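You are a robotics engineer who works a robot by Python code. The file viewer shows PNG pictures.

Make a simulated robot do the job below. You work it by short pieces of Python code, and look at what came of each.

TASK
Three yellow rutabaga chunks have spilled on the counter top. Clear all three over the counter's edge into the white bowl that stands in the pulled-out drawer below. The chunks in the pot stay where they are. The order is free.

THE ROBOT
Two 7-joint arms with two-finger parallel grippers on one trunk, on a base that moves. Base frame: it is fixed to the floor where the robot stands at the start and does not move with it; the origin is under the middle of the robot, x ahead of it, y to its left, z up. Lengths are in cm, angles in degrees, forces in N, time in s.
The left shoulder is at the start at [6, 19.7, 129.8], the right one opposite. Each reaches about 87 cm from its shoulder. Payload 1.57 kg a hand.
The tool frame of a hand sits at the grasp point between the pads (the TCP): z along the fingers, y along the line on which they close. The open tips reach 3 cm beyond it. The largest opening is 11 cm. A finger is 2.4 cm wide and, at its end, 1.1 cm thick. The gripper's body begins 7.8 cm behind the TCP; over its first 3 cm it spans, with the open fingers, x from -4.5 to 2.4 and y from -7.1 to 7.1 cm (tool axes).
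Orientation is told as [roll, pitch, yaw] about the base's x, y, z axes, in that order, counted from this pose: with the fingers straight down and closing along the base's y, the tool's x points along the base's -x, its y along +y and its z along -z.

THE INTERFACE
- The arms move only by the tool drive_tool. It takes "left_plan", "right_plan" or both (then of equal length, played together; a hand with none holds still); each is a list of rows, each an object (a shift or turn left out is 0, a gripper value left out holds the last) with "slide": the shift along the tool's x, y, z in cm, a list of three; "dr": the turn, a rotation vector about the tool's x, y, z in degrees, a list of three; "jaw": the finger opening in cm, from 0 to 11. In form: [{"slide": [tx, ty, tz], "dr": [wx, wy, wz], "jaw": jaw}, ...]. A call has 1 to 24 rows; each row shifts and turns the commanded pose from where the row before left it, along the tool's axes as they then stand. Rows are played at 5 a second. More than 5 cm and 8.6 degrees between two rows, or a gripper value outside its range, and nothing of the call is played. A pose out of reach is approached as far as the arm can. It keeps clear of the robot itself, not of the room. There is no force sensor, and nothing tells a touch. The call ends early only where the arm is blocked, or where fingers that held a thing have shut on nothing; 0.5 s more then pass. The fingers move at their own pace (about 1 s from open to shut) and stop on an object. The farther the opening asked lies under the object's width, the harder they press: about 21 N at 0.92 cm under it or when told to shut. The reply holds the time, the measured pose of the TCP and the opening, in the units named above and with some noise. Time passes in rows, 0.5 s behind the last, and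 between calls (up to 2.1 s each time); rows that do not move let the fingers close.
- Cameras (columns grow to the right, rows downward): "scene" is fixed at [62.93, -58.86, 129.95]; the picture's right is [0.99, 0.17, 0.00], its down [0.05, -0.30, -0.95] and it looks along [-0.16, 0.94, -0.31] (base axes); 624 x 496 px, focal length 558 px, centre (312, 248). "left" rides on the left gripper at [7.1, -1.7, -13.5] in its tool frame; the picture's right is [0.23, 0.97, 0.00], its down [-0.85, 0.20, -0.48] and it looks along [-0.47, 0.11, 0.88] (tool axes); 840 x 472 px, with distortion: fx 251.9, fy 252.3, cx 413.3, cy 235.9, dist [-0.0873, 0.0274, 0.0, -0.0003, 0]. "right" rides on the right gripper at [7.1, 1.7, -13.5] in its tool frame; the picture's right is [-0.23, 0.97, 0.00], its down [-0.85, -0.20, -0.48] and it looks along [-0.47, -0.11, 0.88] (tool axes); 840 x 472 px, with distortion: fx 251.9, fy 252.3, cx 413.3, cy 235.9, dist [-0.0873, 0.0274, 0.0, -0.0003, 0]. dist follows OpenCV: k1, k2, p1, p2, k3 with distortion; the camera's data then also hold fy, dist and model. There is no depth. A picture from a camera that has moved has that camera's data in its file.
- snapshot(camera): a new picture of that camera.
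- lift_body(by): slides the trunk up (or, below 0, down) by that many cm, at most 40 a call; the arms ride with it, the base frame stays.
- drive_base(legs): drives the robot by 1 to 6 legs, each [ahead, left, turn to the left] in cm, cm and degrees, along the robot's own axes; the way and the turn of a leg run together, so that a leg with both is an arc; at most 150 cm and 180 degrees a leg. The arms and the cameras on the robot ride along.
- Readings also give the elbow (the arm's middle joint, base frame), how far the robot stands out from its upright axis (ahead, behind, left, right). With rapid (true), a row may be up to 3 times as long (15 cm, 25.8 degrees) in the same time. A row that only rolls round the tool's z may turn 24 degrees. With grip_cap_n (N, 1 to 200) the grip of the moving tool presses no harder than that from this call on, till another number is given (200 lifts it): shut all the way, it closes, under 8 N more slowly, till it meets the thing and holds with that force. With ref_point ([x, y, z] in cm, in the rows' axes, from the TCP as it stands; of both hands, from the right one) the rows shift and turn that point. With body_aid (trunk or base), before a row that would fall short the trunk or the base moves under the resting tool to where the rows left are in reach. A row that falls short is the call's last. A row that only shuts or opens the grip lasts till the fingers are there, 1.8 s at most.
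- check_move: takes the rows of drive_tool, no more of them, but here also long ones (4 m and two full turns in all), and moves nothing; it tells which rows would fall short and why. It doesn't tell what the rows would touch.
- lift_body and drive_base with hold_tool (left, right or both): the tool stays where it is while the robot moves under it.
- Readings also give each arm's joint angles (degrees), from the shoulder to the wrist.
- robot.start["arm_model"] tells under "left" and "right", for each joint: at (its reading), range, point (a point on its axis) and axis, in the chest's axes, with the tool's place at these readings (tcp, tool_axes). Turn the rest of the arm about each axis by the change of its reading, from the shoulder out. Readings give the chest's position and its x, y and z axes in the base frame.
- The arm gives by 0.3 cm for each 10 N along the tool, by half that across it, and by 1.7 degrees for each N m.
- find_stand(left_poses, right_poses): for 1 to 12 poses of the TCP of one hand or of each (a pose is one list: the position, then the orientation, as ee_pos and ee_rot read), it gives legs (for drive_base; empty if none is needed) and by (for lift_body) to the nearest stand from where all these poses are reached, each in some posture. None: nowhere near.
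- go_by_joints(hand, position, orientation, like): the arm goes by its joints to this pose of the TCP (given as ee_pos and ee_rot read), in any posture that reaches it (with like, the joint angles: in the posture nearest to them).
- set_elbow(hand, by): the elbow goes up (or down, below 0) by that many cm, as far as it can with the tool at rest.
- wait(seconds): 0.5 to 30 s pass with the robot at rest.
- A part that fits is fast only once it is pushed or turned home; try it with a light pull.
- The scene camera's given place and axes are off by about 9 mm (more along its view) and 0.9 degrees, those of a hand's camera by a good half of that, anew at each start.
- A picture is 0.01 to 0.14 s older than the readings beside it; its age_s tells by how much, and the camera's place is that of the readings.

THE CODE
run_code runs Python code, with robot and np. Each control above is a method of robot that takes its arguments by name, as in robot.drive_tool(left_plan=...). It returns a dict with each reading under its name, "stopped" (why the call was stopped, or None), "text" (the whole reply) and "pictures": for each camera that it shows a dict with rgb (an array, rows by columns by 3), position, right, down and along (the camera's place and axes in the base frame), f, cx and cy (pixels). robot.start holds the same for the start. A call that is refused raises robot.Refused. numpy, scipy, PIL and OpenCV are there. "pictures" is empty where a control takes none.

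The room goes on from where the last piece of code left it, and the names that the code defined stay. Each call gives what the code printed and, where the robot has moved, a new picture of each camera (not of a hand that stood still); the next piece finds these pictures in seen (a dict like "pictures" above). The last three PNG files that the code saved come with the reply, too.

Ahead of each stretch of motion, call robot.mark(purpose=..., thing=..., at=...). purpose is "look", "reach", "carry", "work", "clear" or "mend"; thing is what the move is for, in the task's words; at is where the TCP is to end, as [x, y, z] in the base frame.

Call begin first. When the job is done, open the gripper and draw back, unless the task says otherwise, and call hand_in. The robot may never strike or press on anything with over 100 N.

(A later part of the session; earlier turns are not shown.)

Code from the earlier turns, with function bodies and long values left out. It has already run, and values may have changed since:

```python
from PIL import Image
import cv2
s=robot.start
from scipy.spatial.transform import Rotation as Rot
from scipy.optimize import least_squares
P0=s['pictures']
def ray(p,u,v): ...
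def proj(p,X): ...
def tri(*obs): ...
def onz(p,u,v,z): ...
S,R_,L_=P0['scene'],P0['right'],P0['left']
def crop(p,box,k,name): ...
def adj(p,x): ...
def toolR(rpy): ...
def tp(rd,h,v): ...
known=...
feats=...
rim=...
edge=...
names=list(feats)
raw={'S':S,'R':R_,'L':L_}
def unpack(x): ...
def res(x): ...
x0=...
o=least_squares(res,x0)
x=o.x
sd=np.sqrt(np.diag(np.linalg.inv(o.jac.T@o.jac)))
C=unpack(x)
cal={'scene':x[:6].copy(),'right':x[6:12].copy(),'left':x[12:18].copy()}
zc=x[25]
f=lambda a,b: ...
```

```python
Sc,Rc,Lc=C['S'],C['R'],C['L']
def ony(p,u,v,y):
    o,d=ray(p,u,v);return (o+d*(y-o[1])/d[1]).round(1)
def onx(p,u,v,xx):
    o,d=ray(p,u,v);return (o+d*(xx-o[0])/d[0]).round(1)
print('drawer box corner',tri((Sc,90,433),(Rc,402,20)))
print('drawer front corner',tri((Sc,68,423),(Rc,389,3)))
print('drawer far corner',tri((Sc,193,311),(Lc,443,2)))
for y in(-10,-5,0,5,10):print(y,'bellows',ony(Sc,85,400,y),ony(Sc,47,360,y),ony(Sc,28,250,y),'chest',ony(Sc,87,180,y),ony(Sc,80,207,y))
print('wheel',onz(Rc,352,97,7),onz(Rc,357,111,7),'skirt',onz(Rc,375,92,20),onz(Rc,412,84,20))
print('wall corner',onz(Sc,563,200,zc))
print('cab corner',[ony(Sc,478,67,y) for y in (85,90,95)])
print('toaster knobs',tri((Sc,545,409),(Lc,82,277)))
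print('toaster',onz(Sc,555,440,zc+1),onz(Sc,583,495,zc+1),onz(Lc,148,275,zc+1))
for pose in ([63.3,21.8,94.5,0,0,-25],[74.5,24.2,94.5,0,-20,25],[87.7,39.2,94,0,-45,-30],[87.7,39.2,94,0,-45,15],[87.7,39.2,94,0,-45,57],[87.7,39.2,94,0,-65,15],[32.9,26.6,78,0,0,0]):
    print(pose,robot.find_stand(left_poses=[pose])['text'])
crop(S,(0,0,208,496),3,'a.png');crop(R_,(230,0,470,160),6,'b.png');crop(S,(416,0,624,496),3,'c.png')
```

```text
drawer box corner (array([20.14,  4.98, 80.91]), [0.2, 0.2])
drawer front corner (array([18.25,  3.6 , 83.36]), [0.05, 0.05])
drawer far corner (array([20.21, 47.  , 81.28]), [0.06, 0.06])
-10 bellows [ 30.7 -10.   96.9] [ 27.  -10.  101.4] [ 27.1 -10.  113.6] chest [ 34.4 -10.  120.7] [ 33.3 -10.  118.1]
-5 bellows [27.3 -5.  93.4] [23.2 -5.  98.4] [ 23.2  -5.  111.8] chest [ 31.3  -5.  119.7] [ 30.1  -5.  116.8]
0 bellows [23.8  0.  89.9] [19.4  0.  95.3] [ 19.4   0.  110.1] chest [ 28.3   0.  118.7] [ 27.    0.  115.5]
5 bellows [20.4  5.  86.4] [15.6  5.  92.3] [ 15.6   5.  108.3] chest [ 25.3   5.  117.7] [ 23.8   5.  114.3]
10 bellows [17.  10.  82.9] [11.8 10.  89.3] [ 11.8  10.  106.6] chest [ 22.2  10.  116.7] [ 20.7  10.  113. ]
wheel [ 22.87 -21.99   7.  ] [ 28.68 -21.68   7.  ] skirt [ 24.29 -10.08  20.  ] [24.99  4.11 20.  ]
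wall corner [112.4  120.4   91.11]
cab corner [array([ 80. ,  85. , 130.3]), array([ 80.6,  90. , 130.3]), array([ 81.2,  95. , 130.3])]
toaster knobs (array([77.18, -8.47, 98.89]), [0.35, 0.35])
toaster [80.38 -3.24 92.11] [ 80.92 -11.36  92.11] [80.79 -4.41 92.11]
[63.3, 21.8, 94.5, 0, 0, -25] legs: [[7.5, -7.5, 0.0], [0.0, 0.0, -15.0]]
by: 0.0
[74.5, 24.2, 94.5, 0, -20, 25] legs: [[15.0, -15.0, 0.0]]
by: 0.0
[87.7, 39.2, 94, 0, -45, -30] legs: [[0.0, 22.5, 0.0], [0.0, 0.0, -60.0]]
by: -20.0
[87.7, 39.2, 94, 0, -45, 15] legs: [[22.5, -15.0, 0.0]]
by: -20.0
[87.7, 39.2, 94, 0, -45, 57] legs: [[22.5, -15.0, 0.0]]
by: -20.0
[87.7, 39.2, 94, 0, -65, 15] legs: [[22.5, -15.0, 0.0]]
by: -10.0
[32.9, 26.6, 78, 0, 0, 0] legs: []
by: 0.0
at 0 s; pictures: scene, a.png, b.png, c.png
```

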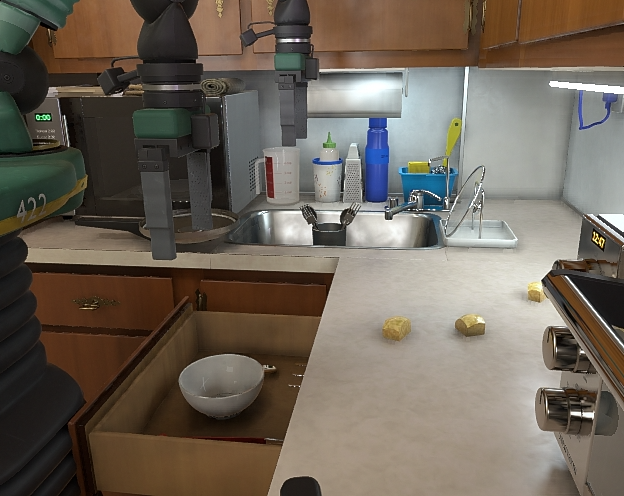

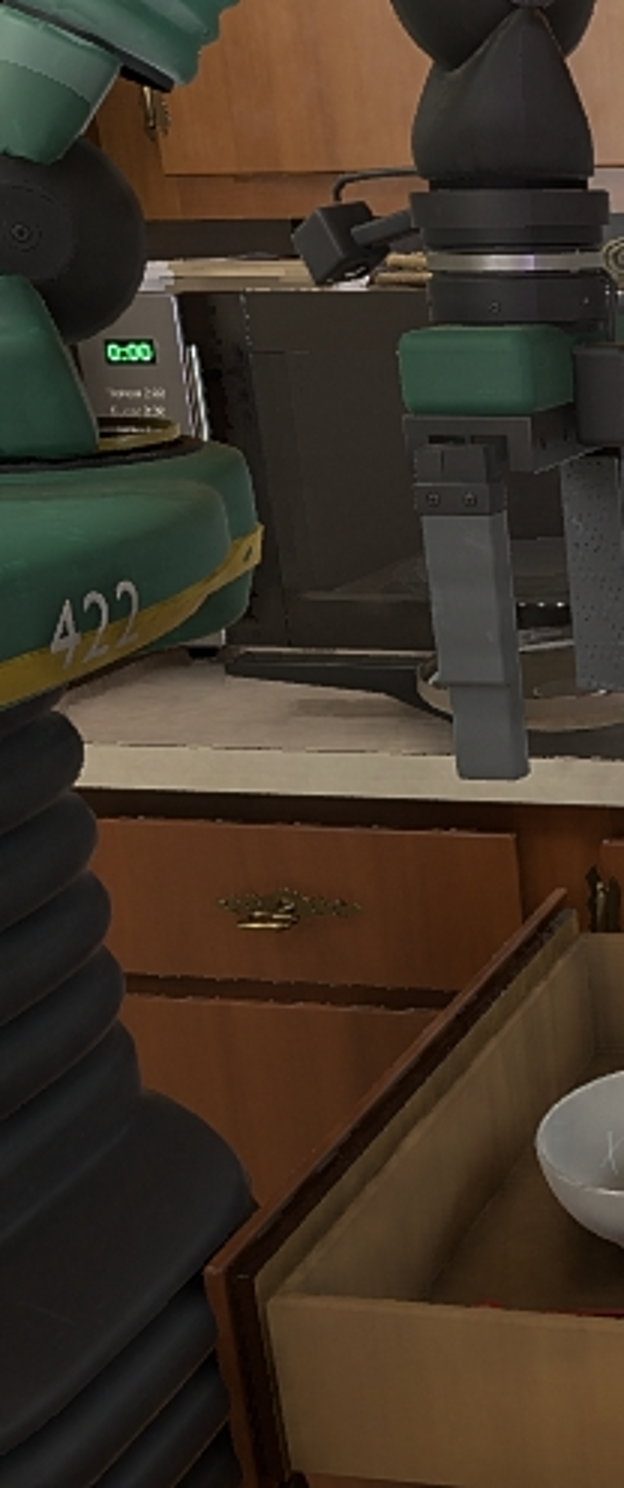

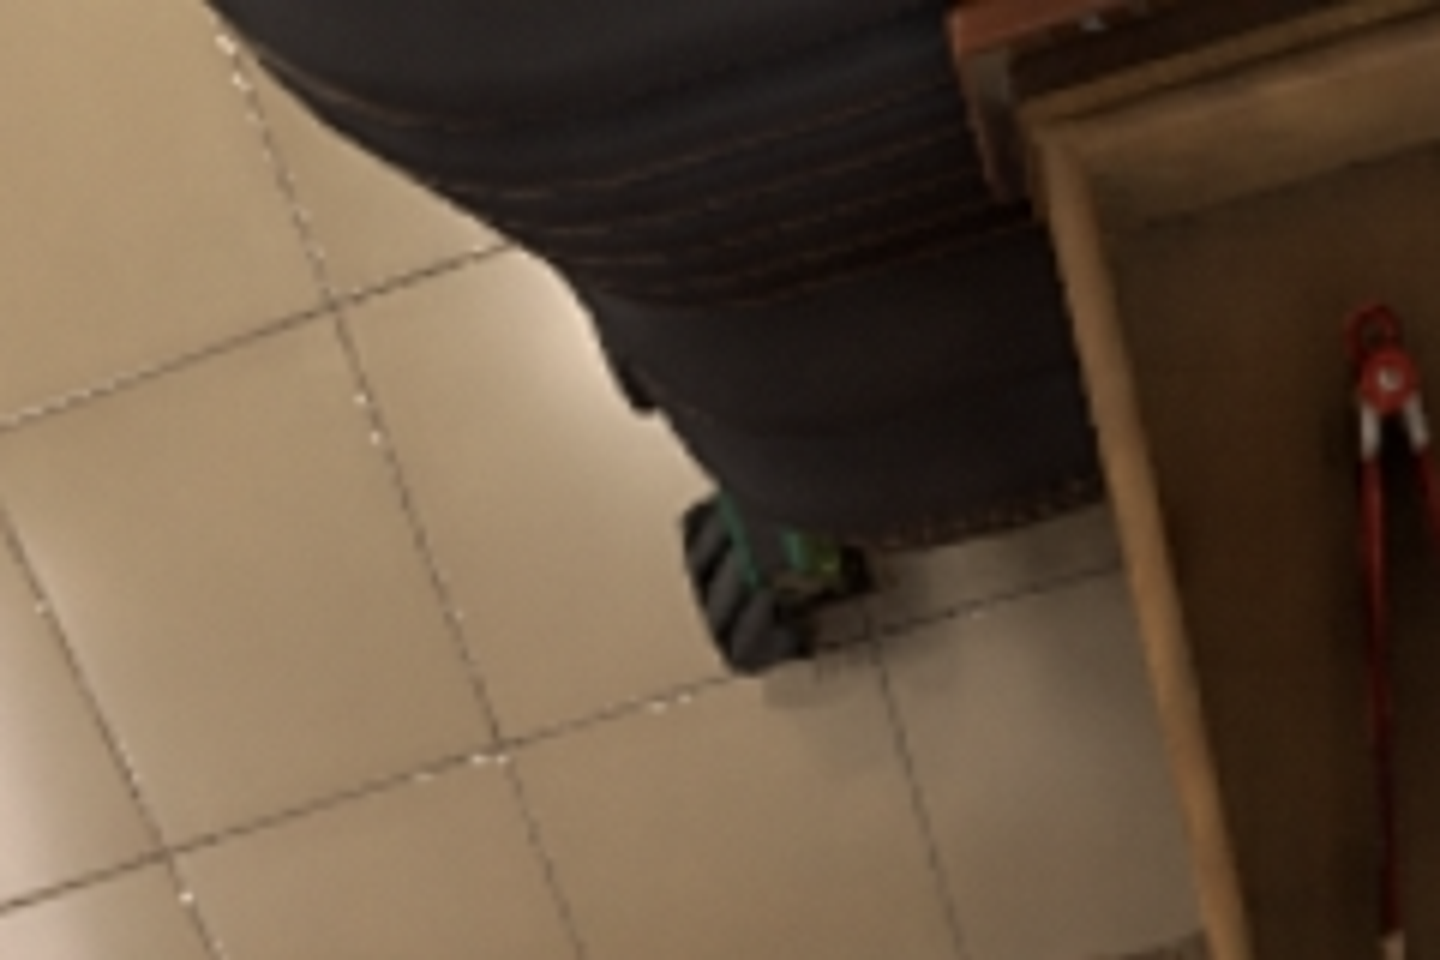

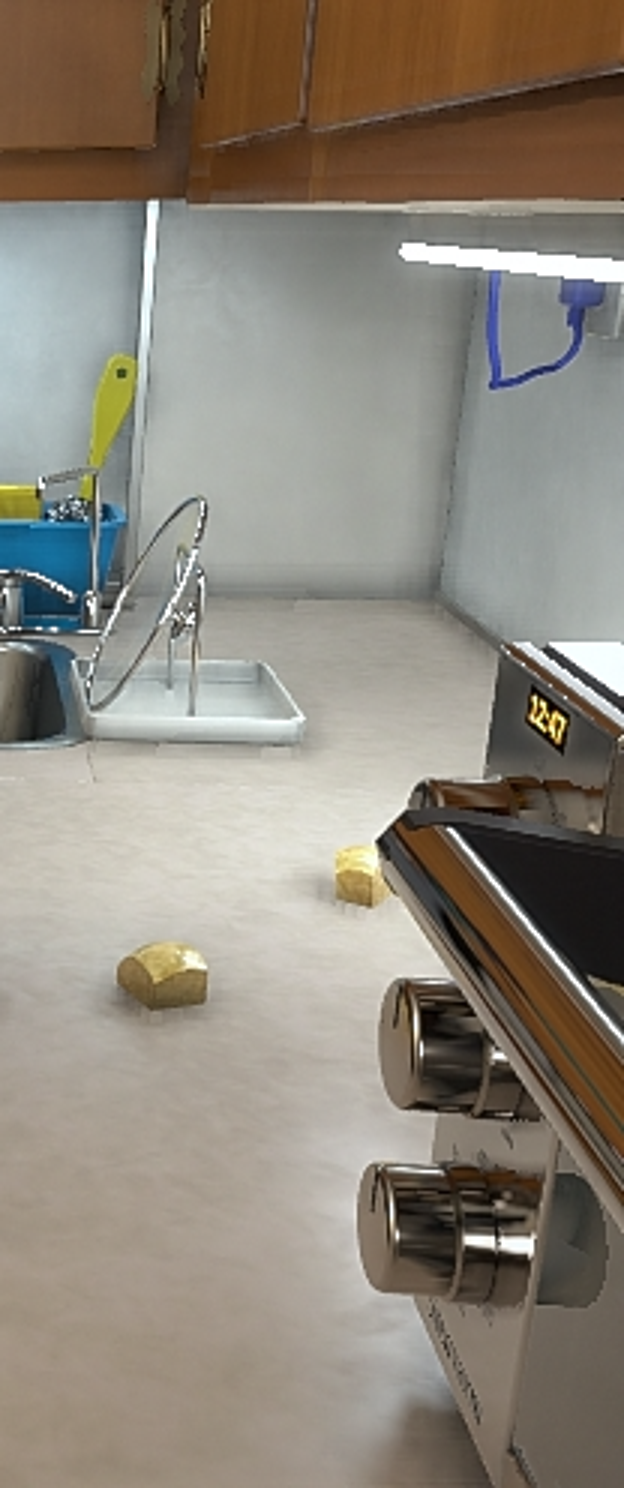

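```python
sil=[(205,0),(262,62),(330,125),(440,190),(540,255),(590,305),(630,380),(700,460),(770,525),(900,550),(1100,500)]
for z in (85,80,70,50,30,20):
    print(z,[onz(Rc,230+a/6,b/6,z)[:2].round(0).tolist() for a,b in sil])
print('top ring',[[onz(Rc,230+a/6,b/6,z)[:2].round(1).tolist() for a,b in [(262,62),(330,103),(450,127),(620,105)]] for z in (80,70,60)])
# cabinet front, under the counter
print('cabinet bottom edge',[onx(Rc,u,v,54) for u,v in [(415,160),(308,188),(235,205)]])
print('handles',[onx(Rc,u,v,52) for u,v in [(310,225),(285,210),(245,218)]])
print('pot base',[onz(Rc,u,v,zc) for u,v in [(170,310),(205,304),(237,318)]])
for z in(100,103,106):print('pot rim',z,[onz(Rc,u,v,z) for u,v in [(108,355),(140,338),(200,352),(165,403)]],'handle',onz(Sc,300,478,z))
print('handle shadow',onz(Lc,25,181,zc))
print('toaster door',[ony(Sc,541,280,y) for y in(-10,-15,-20)])
print('drawer right side',onz(Rc,442,222,81),onz(Sc,282,445,81))
```

```text
85 [[14.0, -12.0], [16.0, -12.0], [17.0, -11.0], [19.0, -9.0], [21.0, -7.0], [22.0, -6.0], [24.0, -6.0], [26.0, -5.0], [27.0, -3.0], [29.0, -0.0], [29.0, 5.0]]
80 [[12.0, -14.0], [14.0, -13.0], [15.0, -12.0], [17.0, -10.0], [19.0, -8.0], [21.0, -7.0], [23.0, -7.0], [25.0, -6.0], [27.0, -4.0], [28.0, -1.0], [28.0, 5.0]]
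70 [[8.0, -18.0], [10.0, -17.0], [12.0, -16.0], [14.0, -13.0], [17.0, -11.0], [18.0, -10.0], [21.0, -9.0], [24.0, -8.0], [26.0, -6.0], [28.0, -2.0], [28.0, 5.0]]
50 [[0.0, -26.0], [3.0, -25.0], [5.0, -23.0], [9.0, -20.0], [12.0, -16.0], [14.0, -15.0], [17.0, -14.0], [21.0, -12.0], [24.0, -10.0], [26.0, -5.0], [27.0, 5.0]]
30 [[-8.0, -34.0], [-5.0, -33.0], [-1.0, -30.0], [3.0, -26.0], [7.0, -22.0], [10.0, -20.0], [13.0, -19.0], [18.0, -17.0], [22.0, -14.0], [25.0, -7.0], [25.0, 5.0]]
20 [[-12.0, -38.0], [-8.0, -36.0], [-5.0, -34.0], [-0.0, -29.0], [4.0, -24.0], [7.0, -22.0], [12.0, -22.0], [17.0, -19.0], [21.0, -16.0], [25.0, -8.0], [25.0, 5.0]]
top ring [[[13.8, -13.4], [15.0, -12.1], [16.2, -9.4], [16.9, -5.0]], [[10.1, -17.3], [11.5, -15.7], [13.0, -12.4], [13.8, -7.1]], [[6.4, -21.1], [8.1, -19.3], [9.8, -15.3], [10.8, -9.1]]]
cabinet bottom edge [array([54. , -1.6, 13.5]), array([ 54. , -52.3,  16.6]), array([ 54. , -96.6,  11.3])]
handles [array([ 52. , -28.2,  70.4]), array([ 52. , -45.5,  51. ]), array([ 52. , -63.3,  48.4])]
pot base [array([ 55.79, -54.83,  91.11]), array([ 55.86, -45.77,  91.11]), array([ 60.78, -41.16,  91.11])]
pot rim 100 [array([ 56.92, -59.71, 100.  ]), array([ 54.3, -50.4, 100. ]), array([ 59.77, -42.02, 100.  ]), array([ 73.5 , -61.68, 100.  ])] handle [ 56.21 -22.08 100.  ]
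pot rim 103 [array([ 54.04, -52.52, 103.  ]), array([ 51.71, -44.26, 103.  ]), array([ 56.57, -36.82, 103.  ]), array([ 68.76, -54.27, 103.  ])] handle [ 56.89 -25.58 103.  ]
pot rim 106 [array([ 51.16, -45.33, 106.  ]), array([ 49.12, -38.11, 106.  ]), array([ 53.36, -31.61, 106.  ]), array([ 64.02, -46.87, 106.  ])] handle [ 57.58 -29.08 106.  ]
handle shadow [ 63.2  -19.11  91.11]
toaster door [array([ 75.3, -10. , 112.8]), array([ 74. , -15. , 114.6]), array([ 72.7, -20. , 116.4])]
drawer right side [53.58  4.5  81.  ] [48.24  6.15 81.  ]
at 0 s; pictures: none, as the robot has not moved
```

```python
robot.mark(purpose="reach",thing="nearest rutabaga chunk",at=[62.3,28.5,120.2])
r=robot.drive_base(legs=[[0,-18.5,0],[19,0,0]])
print(r['text'])
```

```text
time_s: 3.3
left_ee_pos: [62.54, 28.48, 120.33]
left_ee_rot: [-0.1, 0.2, -0.1]
left_width: 11.01
left_joint angles: [35.3, 26.0, -1.0, 91.8, 0.5, 62.2, -36.4]
left_elbow: [38.89, 11.12, 156.05]
right_ee_pos: [57.14, -15.14, 113.75]
right_ee_rot: [-0.2, 0.1, -0.1]
right_width: 11.02
right_joint angles: [-23.0, 21.8, 14.9, 113.4, -7.7, 45.7, 42.2]
right_elbow: [38.6, -31.34, 157.33]
trunk travel left (down, up): [-79.3, 19.7]
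robot x, y, heading: [19.23, -18.36, -0.3]
stands out: [48.6, 29.7, 54.0, 28.3]
chest position: [19.5, -18.01, 129.71]
chest axes: [[1.0, -0.001, -0.0017], [0.001, 1.0, -0.0018], [0.0017, 0.0018, 1.0]]
at 3 s; pictures: scene, right, left
```

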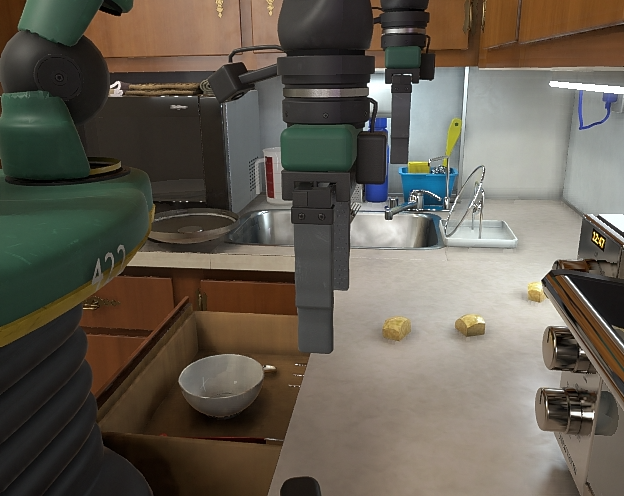

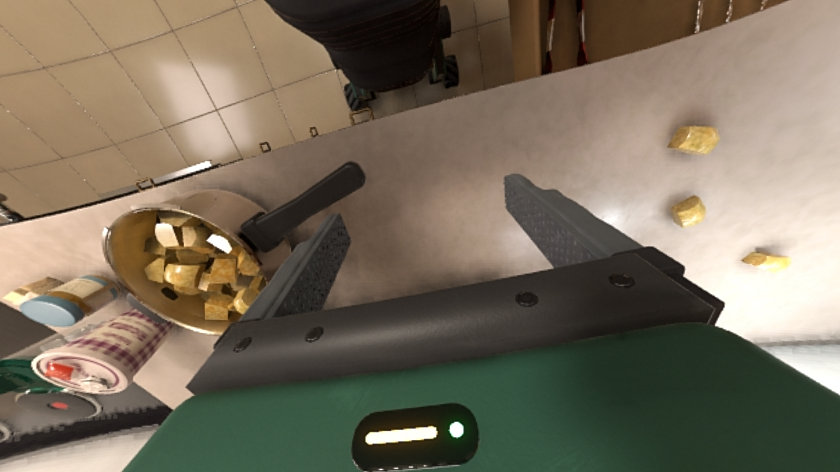

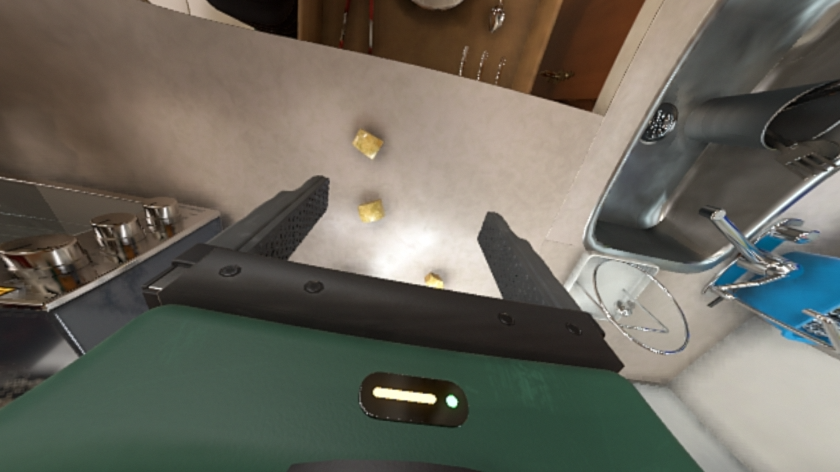

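```python
P1=dict(seen);r1=r
def cam(P,k): return adj(P[k],cal[k])
L1,R1=cam(P1,'left'),cam(P1,'right')
print('A',tri((Sc,396.5,328),(L1,368,143.5),(R1,694,139.5)))
print('B',tri((Sc,470,325),(L1,370.5,211.5),(R1,688.5,211.5)))
print('C',tri((Sc,537,292),(L1,434,282),(R1,766,261)))
print('corner',proj(L1,x[23:26]), 's1..3',proj(L1,x[29:38].reshape(3,3)))
print('handle',tri((Sc,300,478),(R1,358,166)))
def top(p,z,x0,x1,y0,y1,k=30,name='t.png',grid=2):
    # picture: up = +x, left = +y
    xs=np.arange(x1,x0,-1/k);ys=np.arange(y1,y0,-1/k)
    X,Y=np.meshgrid(xs,ys,indexing='ij')
    uv=proj(p,np.c_[X.ravel(),Y.ravel(),np.full(X.size,z)]).astype(np.float32).reshape(*X.shape,2)
    im=cv2.remap(np.ascontiguousarray(p['rgb']),uv[...,0],uv[...,1],cv2.INTER_CUBIC)
    for gx in range(int(np.ceil(x0/grid))*grid,int(x1)+1,grid):
        cv2.putText(im,str(gx),(2,int((x1-gx)*k)+4),0,.45,(0,0,255),1)
        for gy in range(int(np.ceil(y0/grid))*grid,int(y1)+1,grid):
            cv2.circle(im,(int((y1-gy)*k),int((x1-gx)*k)),2,(0,0,255),-1)
            cv2.putText(im,str(gy),(int((y1-gy)*k)-8,14),0,.45,(255,0,0),1)
    Image.fromarray(im).save(name)
top(L1,93,58,92,14,46,30,'a.png')
crop(R1,(650,110,810,290),6,'b.png')
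```

```text
A (array([62.94, 21.65, 92.22]), [0.3, 0.17, 0.15])
B (array([74.2 , 23.82, 92.44]), [0.2, 0.1, 0.24])
C (array([87.23, 39.05, 92.33]), [0.24, 0.11, 0.23])
corner [[601.52215435 118.68091788]] s1..3 [[466.54048503  49.05508889]
 [484.62924288  54.25240617]
 [502.80736151  58.67945346]]
handle (array([ 55.6 , -21.48,  99.33]), [0.48, 0.48])
at 3 s; pictures: a.png, b.png
```

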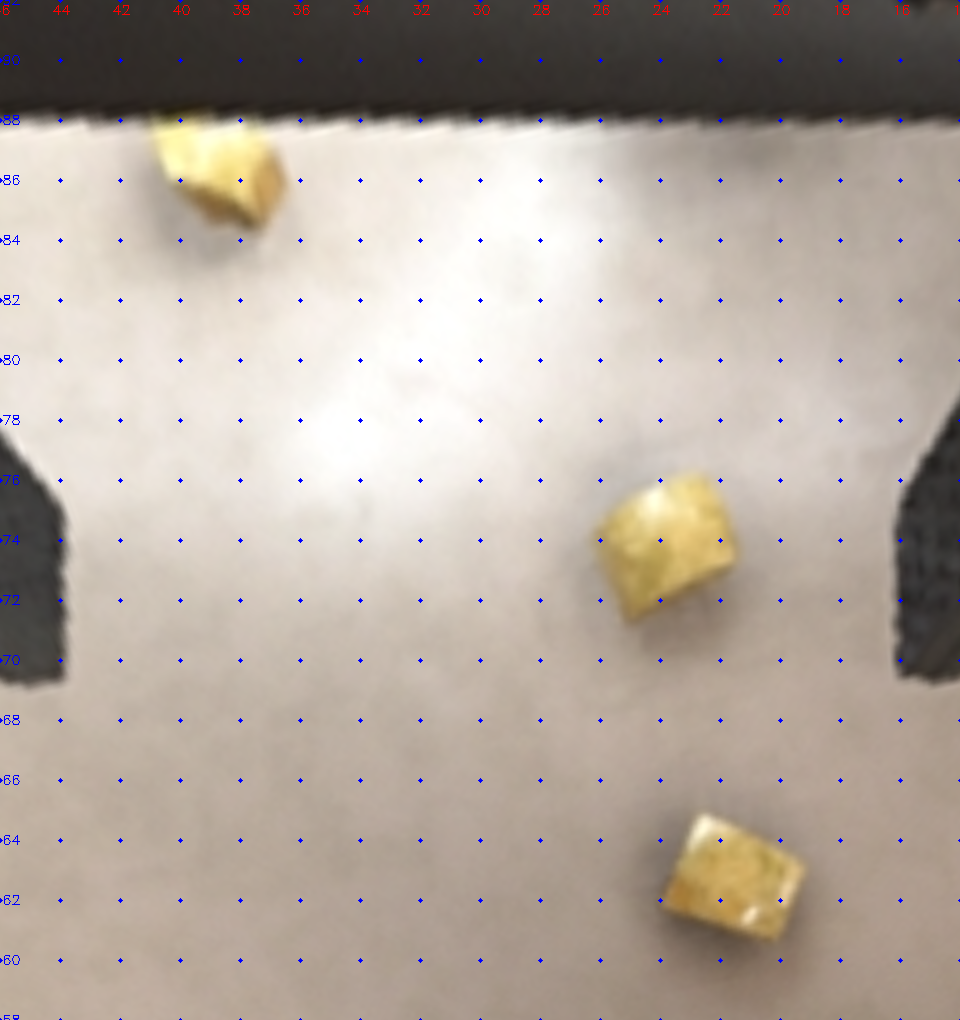

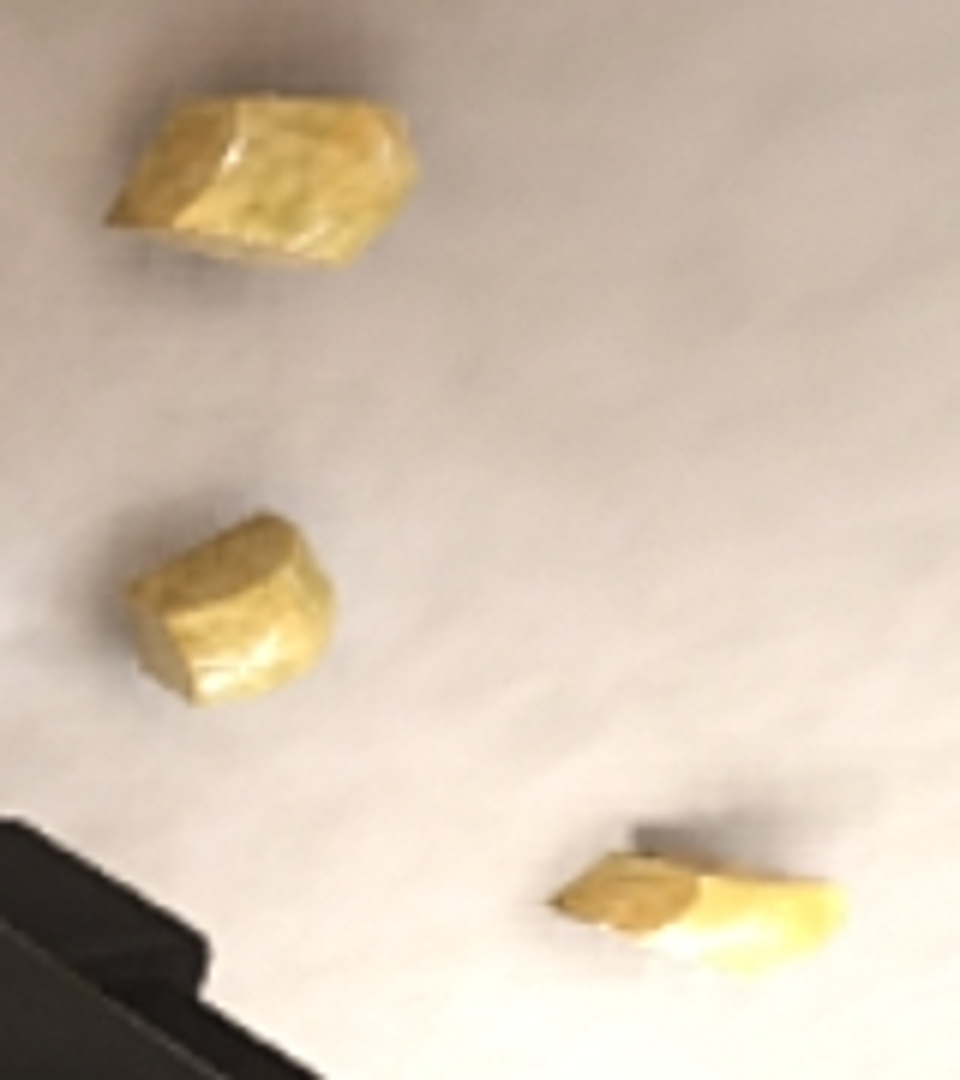

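```python
crop(L1,(330,0,650,170),5,'a.png');crop(P1['scene'],(270,130,430,370),6,'b.png');crop(R1,(500,0,840,110),4,'c.png')
for h in ('right','left'):
    for sg in(-1,1):
        print(h,sg,proj(Sc,[tp(r1,h,[dx,sg*dy,3]) for dx in(1.2,-1.2) for dy in (5.5,6.6)]).round(1).tolist())
        print('   own',proj(cam(P1,h),[tp(r1,h,[dx,sg*dy,3]) for dx in(1.2,-1.2) for dy in (5.5,6.6)]).round(1).tolist())
```

```text
right -1 [[296.9, 344.3], [294.1, 351.3], [329.0, 346.5], [327.0, 353.6]]
   own [[340.1, 212.3], [325.7, 215.6], [351.8, 241.4], [338.1, 244.2]]
right 1 [[318.8, 289.6], [320.5, 285.4], [344.5, 290.9], [345.8, 286.6]]
   own [[499.3, 177.1], [516.1, 173.6], [501.9, 210.4], [517.7, 207.2]]
left -1 [[388.9, 163.1], [388.7, 164.4], [406.0, 163.4], [406.0, 164.7]]
   own [[333.9, 181.7], [317.8, 178.4], [331.3, 213.5], [316.1, 210.4]]
left 1 [[390.9, 152.4], [391.1, 151.4], [406.0, 152.6], [406.0, 151.6]]
   own [[487.1, 214.5], [501.0, 217.6], [476.0, 242.5], [489.3, 245.2]]
at 3 s; pictures: a.png, b.png, c.png
```

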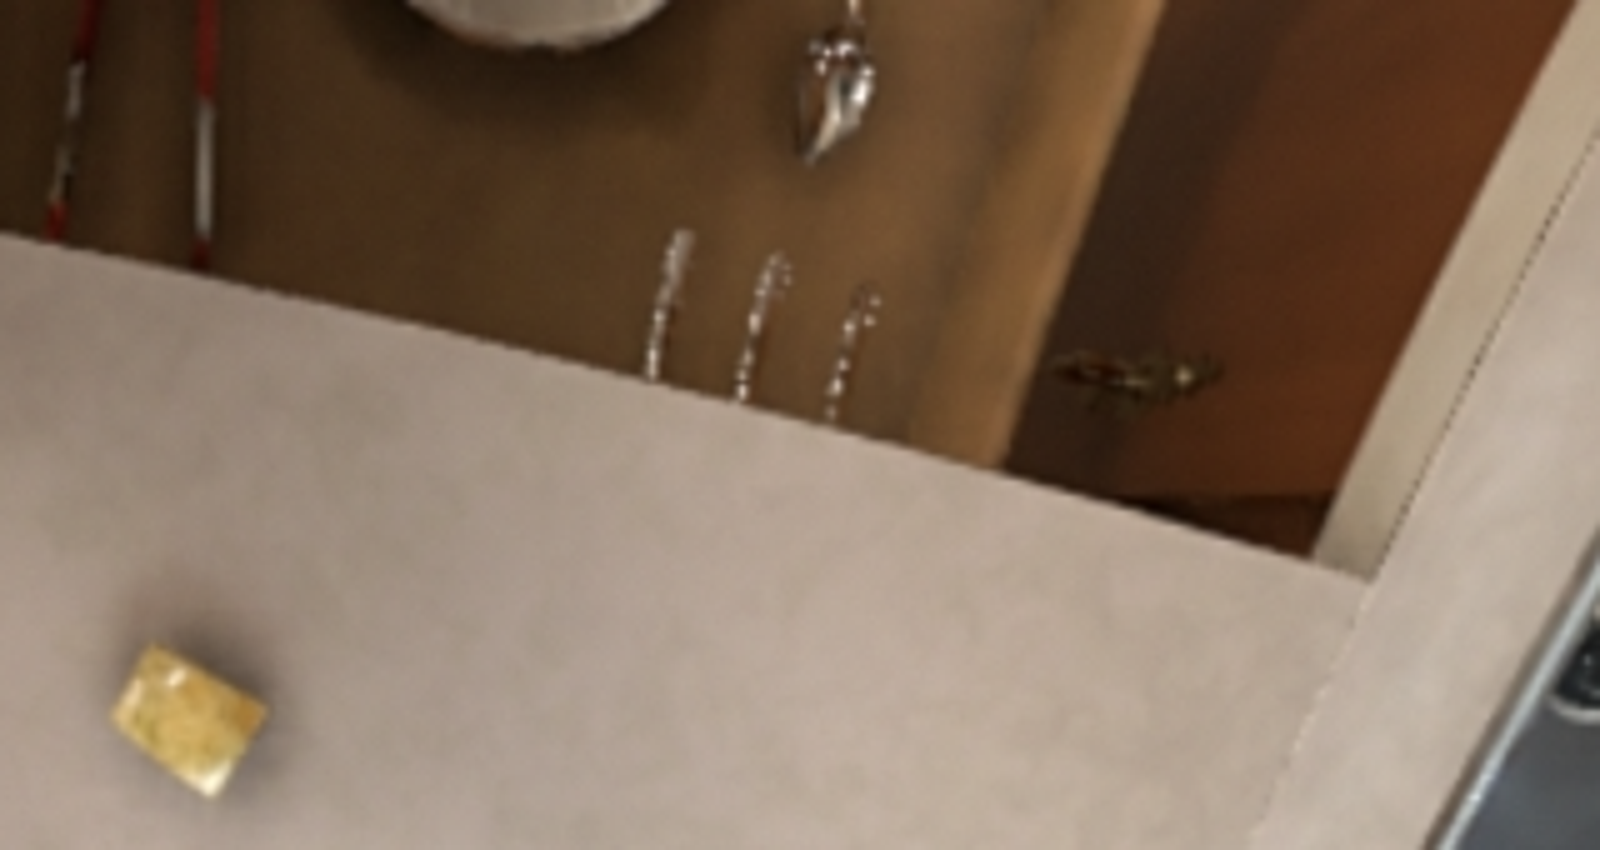

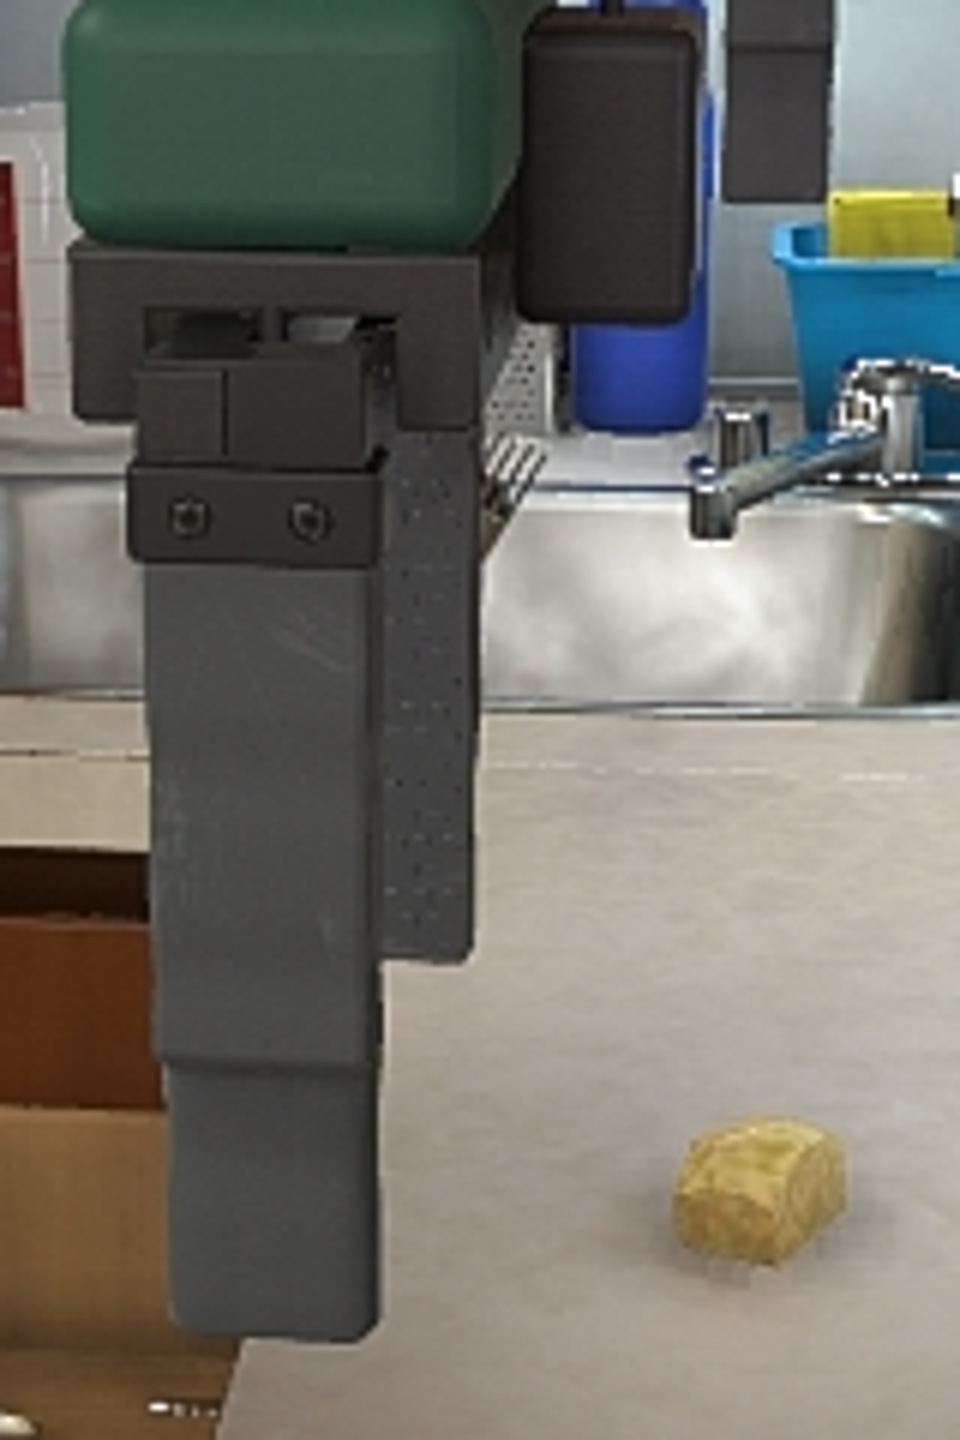

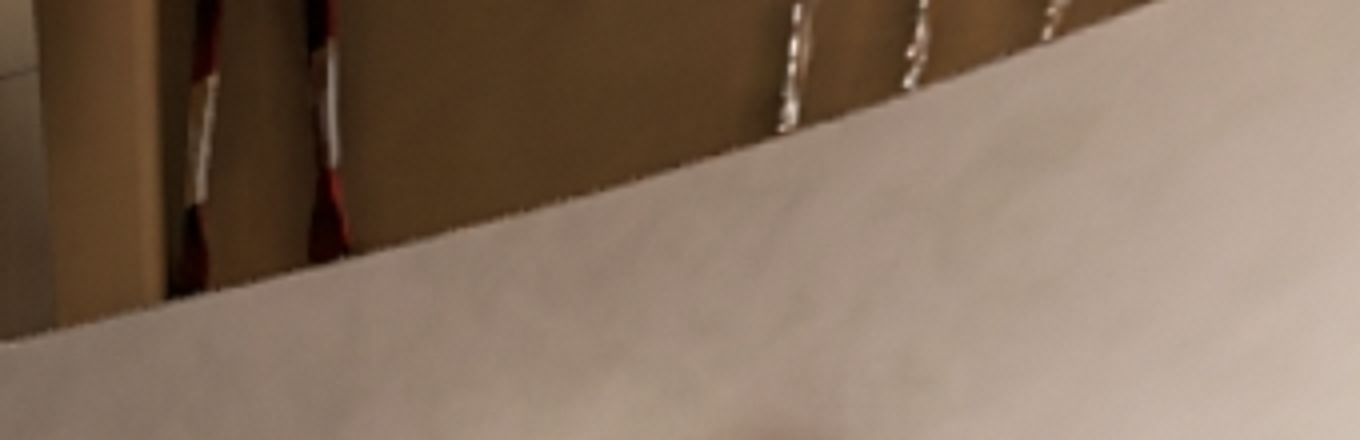

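```python
crop(L1,(280,160,540,260),6,'a.png');crop(R1,(300,160,560,260),6,'b.png')
```

```text
at 3 s; pictures: a.png, b.png
```

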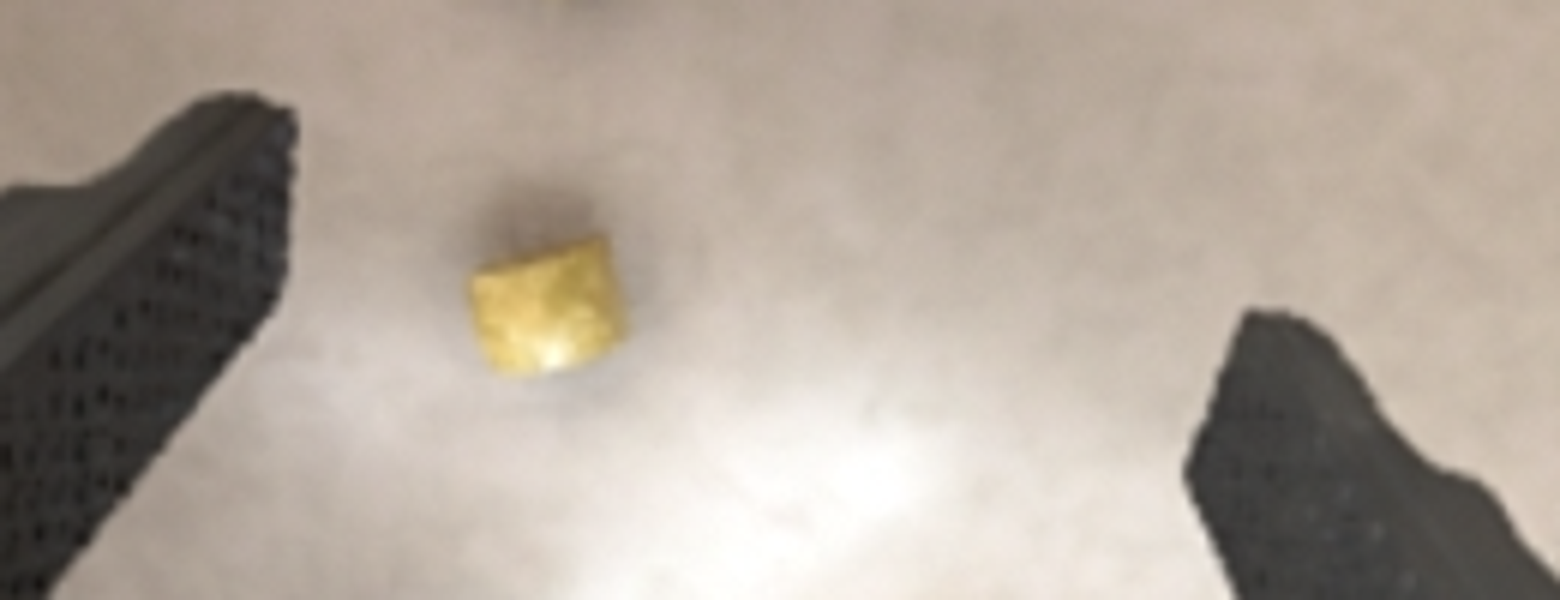

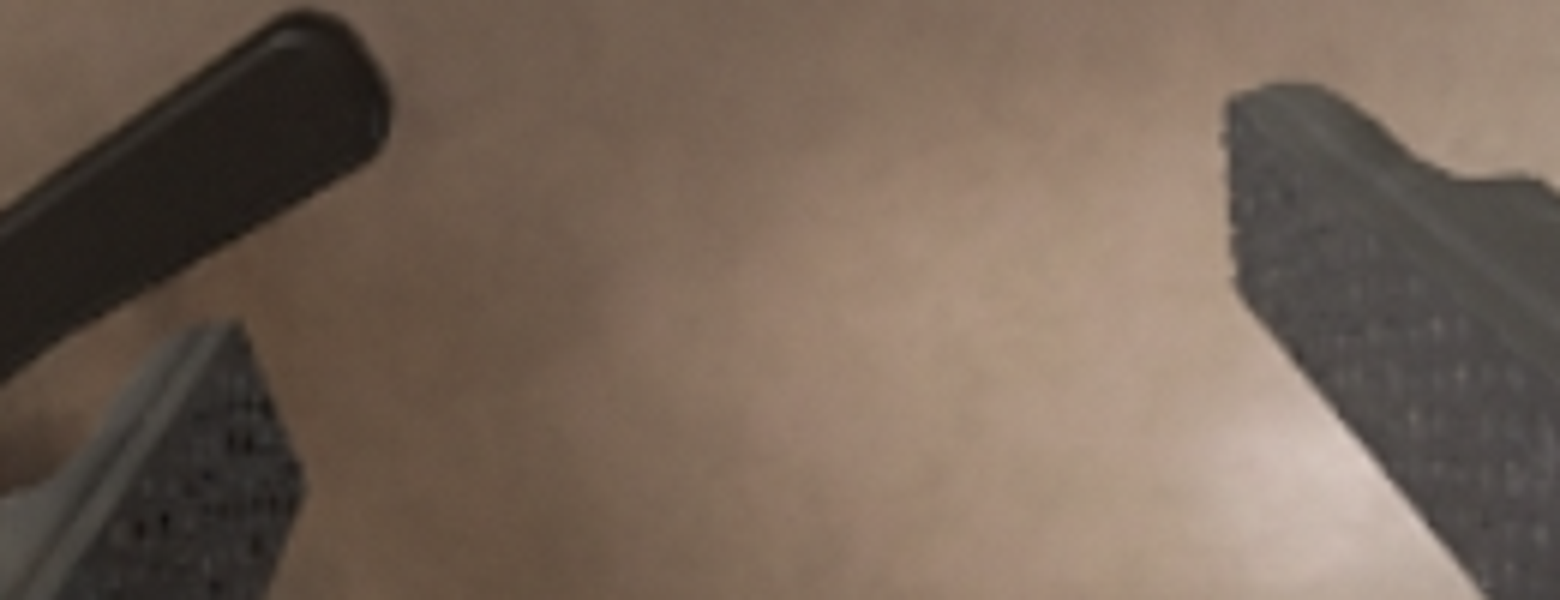

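```python
views={'S':('scene',S),'R':('right',R_),'L':('left',L_),'R1':('right',P1['right']),'L1':('left',P1['left'])}
kn=[(c,X,uv,1.5) for c,X,uv in known]
kn+=[('S',tp(r1,'right',[0,-6.6,3]),(270+268/6,130+1338/6),2),('S',tp(r1,'right',[-1.2,5.5,3]),(270+466/6,130+963/6),2),('S',tp(r1,'left',[0,-6.6,3]),(270+775/6,130+202/6),1.5)]
kn+=[('L1',tp(r1,'left',[0,-5.5,3]),(280+292/6,160+200/6),1.5),('L1',tp(r1,'left',[0,5.5,3]),(280+1214/6,160+392/6),1.5),
('R1',tp(r1,'right',[0,-5.5,3]),(300+274/6,160+400/6),1.5),('R1',tp(r1,'right',[0,5.5,3]),(300+1230/6,160+195/6),1.5)]
feats['corner']['L1']=(330+1375/5,582/5);feats['bigtip']['L1']=(330+810/5,163/5)
feats['s1']['L1']=(330+684/5,230/5);feats['s2']['L1']=(330+778/5,254/5);feats['s3']['L1']=(330+870/5,283/5)
feats['A']=dict(S=(396.8,328.3),L1=(367.8,143.8),R1=(694,139.8))
feats['B']=dict(S=(470.2,325.2),L1=(371,211.7),R1=(688.5,211.7))
feats['Abot']=dict(S=(364+212/6,250+547/6),R1=(650+105/6,110+222/6))
feats['Bbot']=dict(S=(364+618/6,250+521/6),R1=(650+125/6,110+590/6))
feats['Cbot']=dict(S=(364+1056/6,250+315/6),R1=(650+548/6,110+903/6))
edge['L1']=[(330,233/5),(330+1000/5,470/5)];edge['R1']=[(500,343/4),(500+790/4,134/4)]
rim['L1']=[(330+540/5,50/5)]
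def BA():
    names=list(feats);vn=[v for v in views if v!='S'];n0=23+3*len(names)
    def cams(x):
        cl={'scene':x[:6],'right':x[6:12],'left':x[12:18]}
        C={v:adj(p,cl[k]) for v,(k,p) in views.items()}
        for i,v in enumerate(vn):C[v]=adj(C[v],x[n0+6*i:n0+6*i+6])
        return C,cl
    def res(x):
        C,_=cams(x);r=list(x[:6]/[.6,.6,1,.7,.7,.7])+list(x[6:12]/[.35,.35,.5,.4,.4,.4])+list(x[12:18]/[.35,.35,.5,.4,.4,.4])+list(x[n0:]/.1)
        for c,X,uv,sg in kn:r+=list((proj(C[c],X)[0]-uv)/sg)
        for i,n in enumerate(names):
            for c,uv in feats[n].items():r+=list((proj(C[c],x[23+3*i:26+3*i])[0]-uv)/(2 if len(n)==1 else 1))
            if n.endswith('bot'):r.append((x[25+3*i]-x[25])/.15)
        bx,by,bz,br=x[18:22];cn=x[23:26]
        for c,pts in rim.items():
            for uv in pts:
                o,d=ray(C[c],*uv);X=o+d*(bz-o[2])/d[2];r.append((np.hypot(X[0]-bx,X[1]-by)-br)/.25)
        for c,pts in edge.items():
            for uv in pts:
                o,d=ray(C[c],*uv);X=o+d*(cn[2]-o[2])/d[2];r.append((X[0]-cn[0]-x[22]*(X[1]-cn[1]))/.25)
        return np.array(r)
    x0=np.r_[np.zeros(18),33,26,79,7.5,0,np.concatenate([tri(*[(views[c][1],*uv) for c,uv in feats[n].items()])[0] for n in names]),np.zeros(6*len(vn))]
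    o=least_squares(res,x0);x=o.x;sd=np.sqrt(np.diag(np.linalg.inv(o.jac.T@o.jac)))
    print(round(o.cost,1),len(o.fun)-len(x),x[:18].reshape(3,6).round(2),'bowl',x[18:22].round(2).tolist(),sd[18:22].round(2))
    for i,n in enumerate(names):print(n,x[23+3*i:26+3*i].round(2),sd[23+3*i:26+3*i].round(2))
    return cams(x)
C,cal=BA();Sc=C['S']
top(C['L1'],92.6,58,78,16,30,50,'a.png',1)
```

```text
19.2 101 [[ 0.05 -0.51  1.92  0.3   0.83  0.9 ]
 [-0.56  0.04  0.99 -0.1  -0.37  0.12]
 [ 0.41  0.21  0.36  0.11 -0.22  0.47]] bowl [33.07, 26.61, 79.11, 7.48] [0.17 0.21 0.23 0.06]
corner [50.41 57.3  91.38] [0.17 0.28 0.2 ]
bigtip [39.85 39.89 73.2 ] [0.2  0.27 0.33]
s1 [43.05 35.74 72.32] [0.2  0.26 0.32]
s2 [43.01 39.69 72.37] [0.2  0.27 0.33]
s3 [42.94 43.69 72.48] [0.21 0.29 0.34]
bigend [26.11 39.34 72.78] [0.24 0.3  0.44]
tong [52.98 17.27 73.94] [0.28 0.25 0.56]
A [63.09 21.64 92.3 ] [0.2  0.29 0.31]
B [74.26 23.85 92.53] [0.25 0.33 0.33]
Abot [63.56 19.2  91.39] [0.16 0.3  0.23]
Bbot [73.67 22.09 91.38] [0.21 0.32 0.23]
Cbot [87.44 37.   91.39] [0.31 0.46 0.24]
at 3 s; pictures: a.png
```

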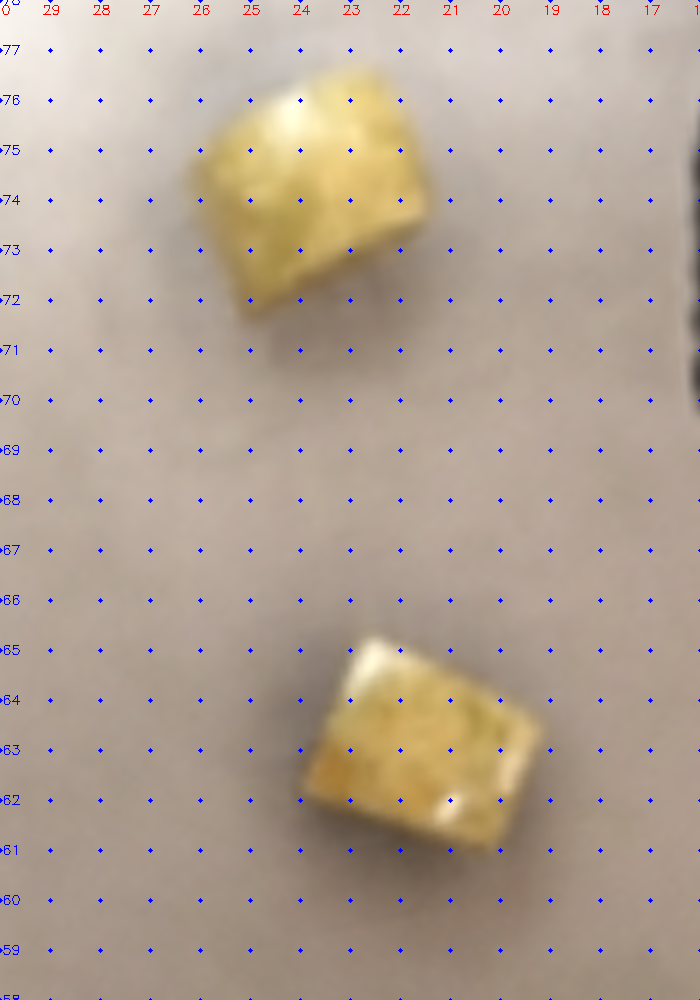

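```python
from scipy.spatial.transform import Slerp
zc=91.4;last=r1
def curve(pts,rad):
    pts=[np.array(p,float) for p in pts];out=[pts[0]]
    if np.isscalar(rad):rad=[rad]*(len(pts)-2)
    for i in range(1,len(pts)-1):
        a,b,c=pts[i-1:i+2];la,lc=np.linalg.norm(a-b),np.linalg.norm(c-b)
        p=b+(a-b)/la*min(rad[i-1],la*(.75 if i==1 else .5));q=b+(c-b)/lc*min(rad[i-1],lc*(.75 if i==len(pts)-2 else .5))
        out+=[(1-t)**2*p+2*t*(1-t)*b+t*t*q for t in np.linspace(0,1,30)]
    out=np.array(out+[pts[-1]]);sl=np.r_[0,np.cumsum(np.linalg.norm(np.diff(out,axis=0),axis=1))]
    return out,sl
def plan(pts,rpy,jaw=None,rad=6,vmax=4.5,rot=(0,.85),jw=(0,.6),vend=.7,start=None):
    st=start or last
    p0=np.array(st['left_ee_pos']);R0=toolR(st['left_ee_rot']);R1_=toolR(rpy);w0=min(st['left_width'],11)
    out,sl=curve([p0]+list(pts),rad);L=sl[-1]
    ang=np.degrees(Rot.from_matrix(R0.T@R1_).magnitude())
    v=min(vmax,8.0*L*(rot[1]-rot[0])/max(ang,1e-6))
    g=np.linspace(0,L,600);vv=np.minimum(v,np.minimum(np.sqrt(.8**2+2*1.2*g),np.sqrt(vend**2+2*.7*(L-g))))
    t=np.r_[0,np.cumsum(np.diff(g)/vv[1:])];n=int(np.ceil(t[-1]));ss=np.interp(np.linspace(0,t[-1],n+1)[1:],t,g)
    SL=Slerp([0,1],Rot.from_matrix([R0,R1_]));rows=[];poses=[];p,R=p0,R0
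    for a in ss:
        q=np.array([np.interp(a,sl,out[:,i]) for i in range(3)]);Q=SL(np.clip((a/L-rot[0])/(rot[1]-rot[0]),0,1)).as_matrix()
        row={'slide':(R.T@(q-p)).tolist(),'dr':np.degrees(Rot.from_matrix(R.T@Q).as_rotvec()).tolist()}
        if jaw is not None:row['jaw']=float(w0+(jaw-w0)*np.clip((a/L-jw[0])/(jw[1]-jw[0]),0,1))
        rows.append(row);poses.append((q,Q));p,R=q,Q
    return rows,poses
def go(rows,**k):
    global last
    last=robot.drive_tool(left_plan=rows,**k)
    print({a:last[a] for a in('stopped','time_s','left_ee_pos','left_ee_rot','left_width','left_joint angles','left_elbow','chest position','right_ee_pos')})
    return last
rows,poses=plan([[63.05,21.6,103],[63.05,21.6,94.9]],[0,0,-22],jaw=7,rad=4,rot=(0,.75))
ck=robot.check_move(left_plan=rows);print(len(rows),ck)
```

```text
10 {'stopped': None, 'text': 'every row is in reach', 'every row is in reach': '', 'pictures': {}}
at 3 s; pictures: scene
```

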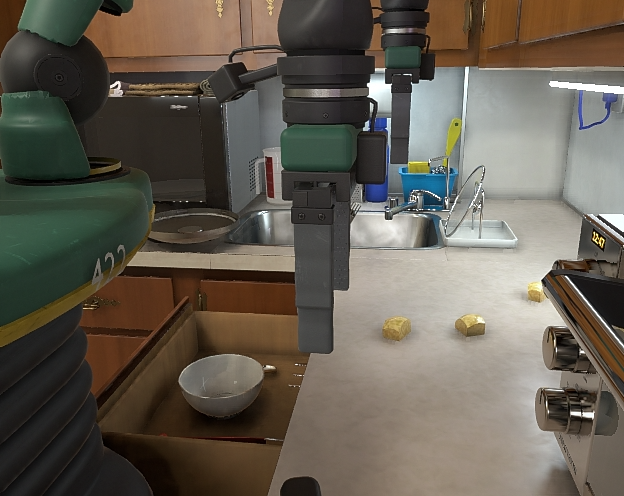

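```python
robot.mark(purpose="reach",thing="nearest rutabaga chunk",at=[63.05,21.6,94.9])
go(rows);
```

```text
{'stopped': None, 'time_s': 6.4, 'left_ee_pos': [63.01, 21.53, 94.91], 'left_ee_rot': [0.1, -0.2, -21.9], 'left_width': 7.09, 'left_joint angles': [30.5, 51.5, 2.9, 104.4, -5.3, 23.8, -45.9], 'left_elbow': [47.97, 14.61, 146.55], 'chest position': [19.54, -18.03, 129.71], 'right_ee_pos': [57.16, -15.14, 113.75]}
at 6 s; pictures: scene, left
```

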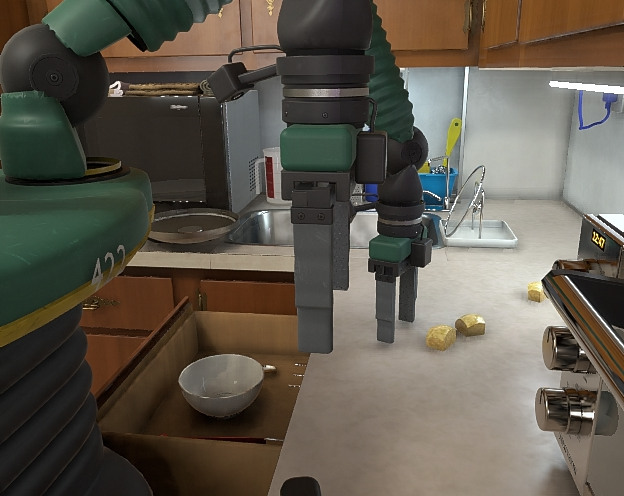

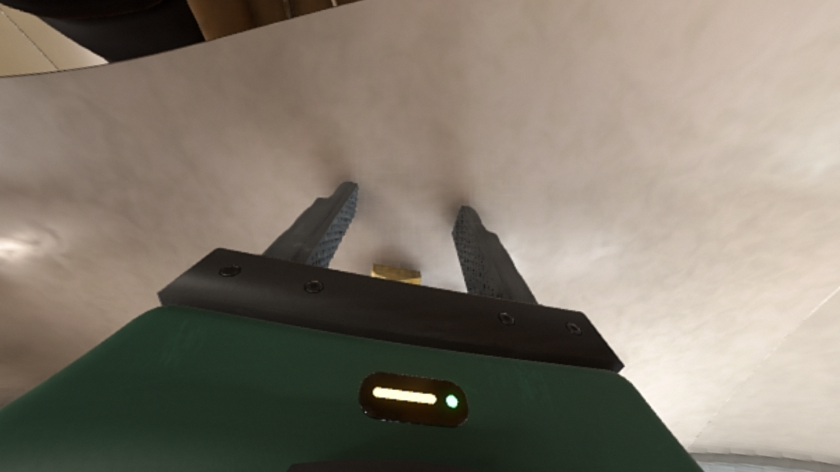

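```python
P2=dict(seen);r2=last
sn=robot.snapshot(camera='scene');print(sn['text'])
L2=cam(P2,'left')
crop(sn['pictures']['scene'],(364,270,564,370),8,'a.png')
top(L2,zc,58,74,12,28,50,'b.png',1)
print(onz(Sc,441,337.5,92.4),onz(Sc,396.8,328.3,92.4),onz(Sc,470,325,92.5))
```

```text
taken
[69.57 19.22 92.4 ] [63.13 21.47 92.4 ] [74.2 23.9 92.5]
at 6 s; pictures: a.png, b.png
```

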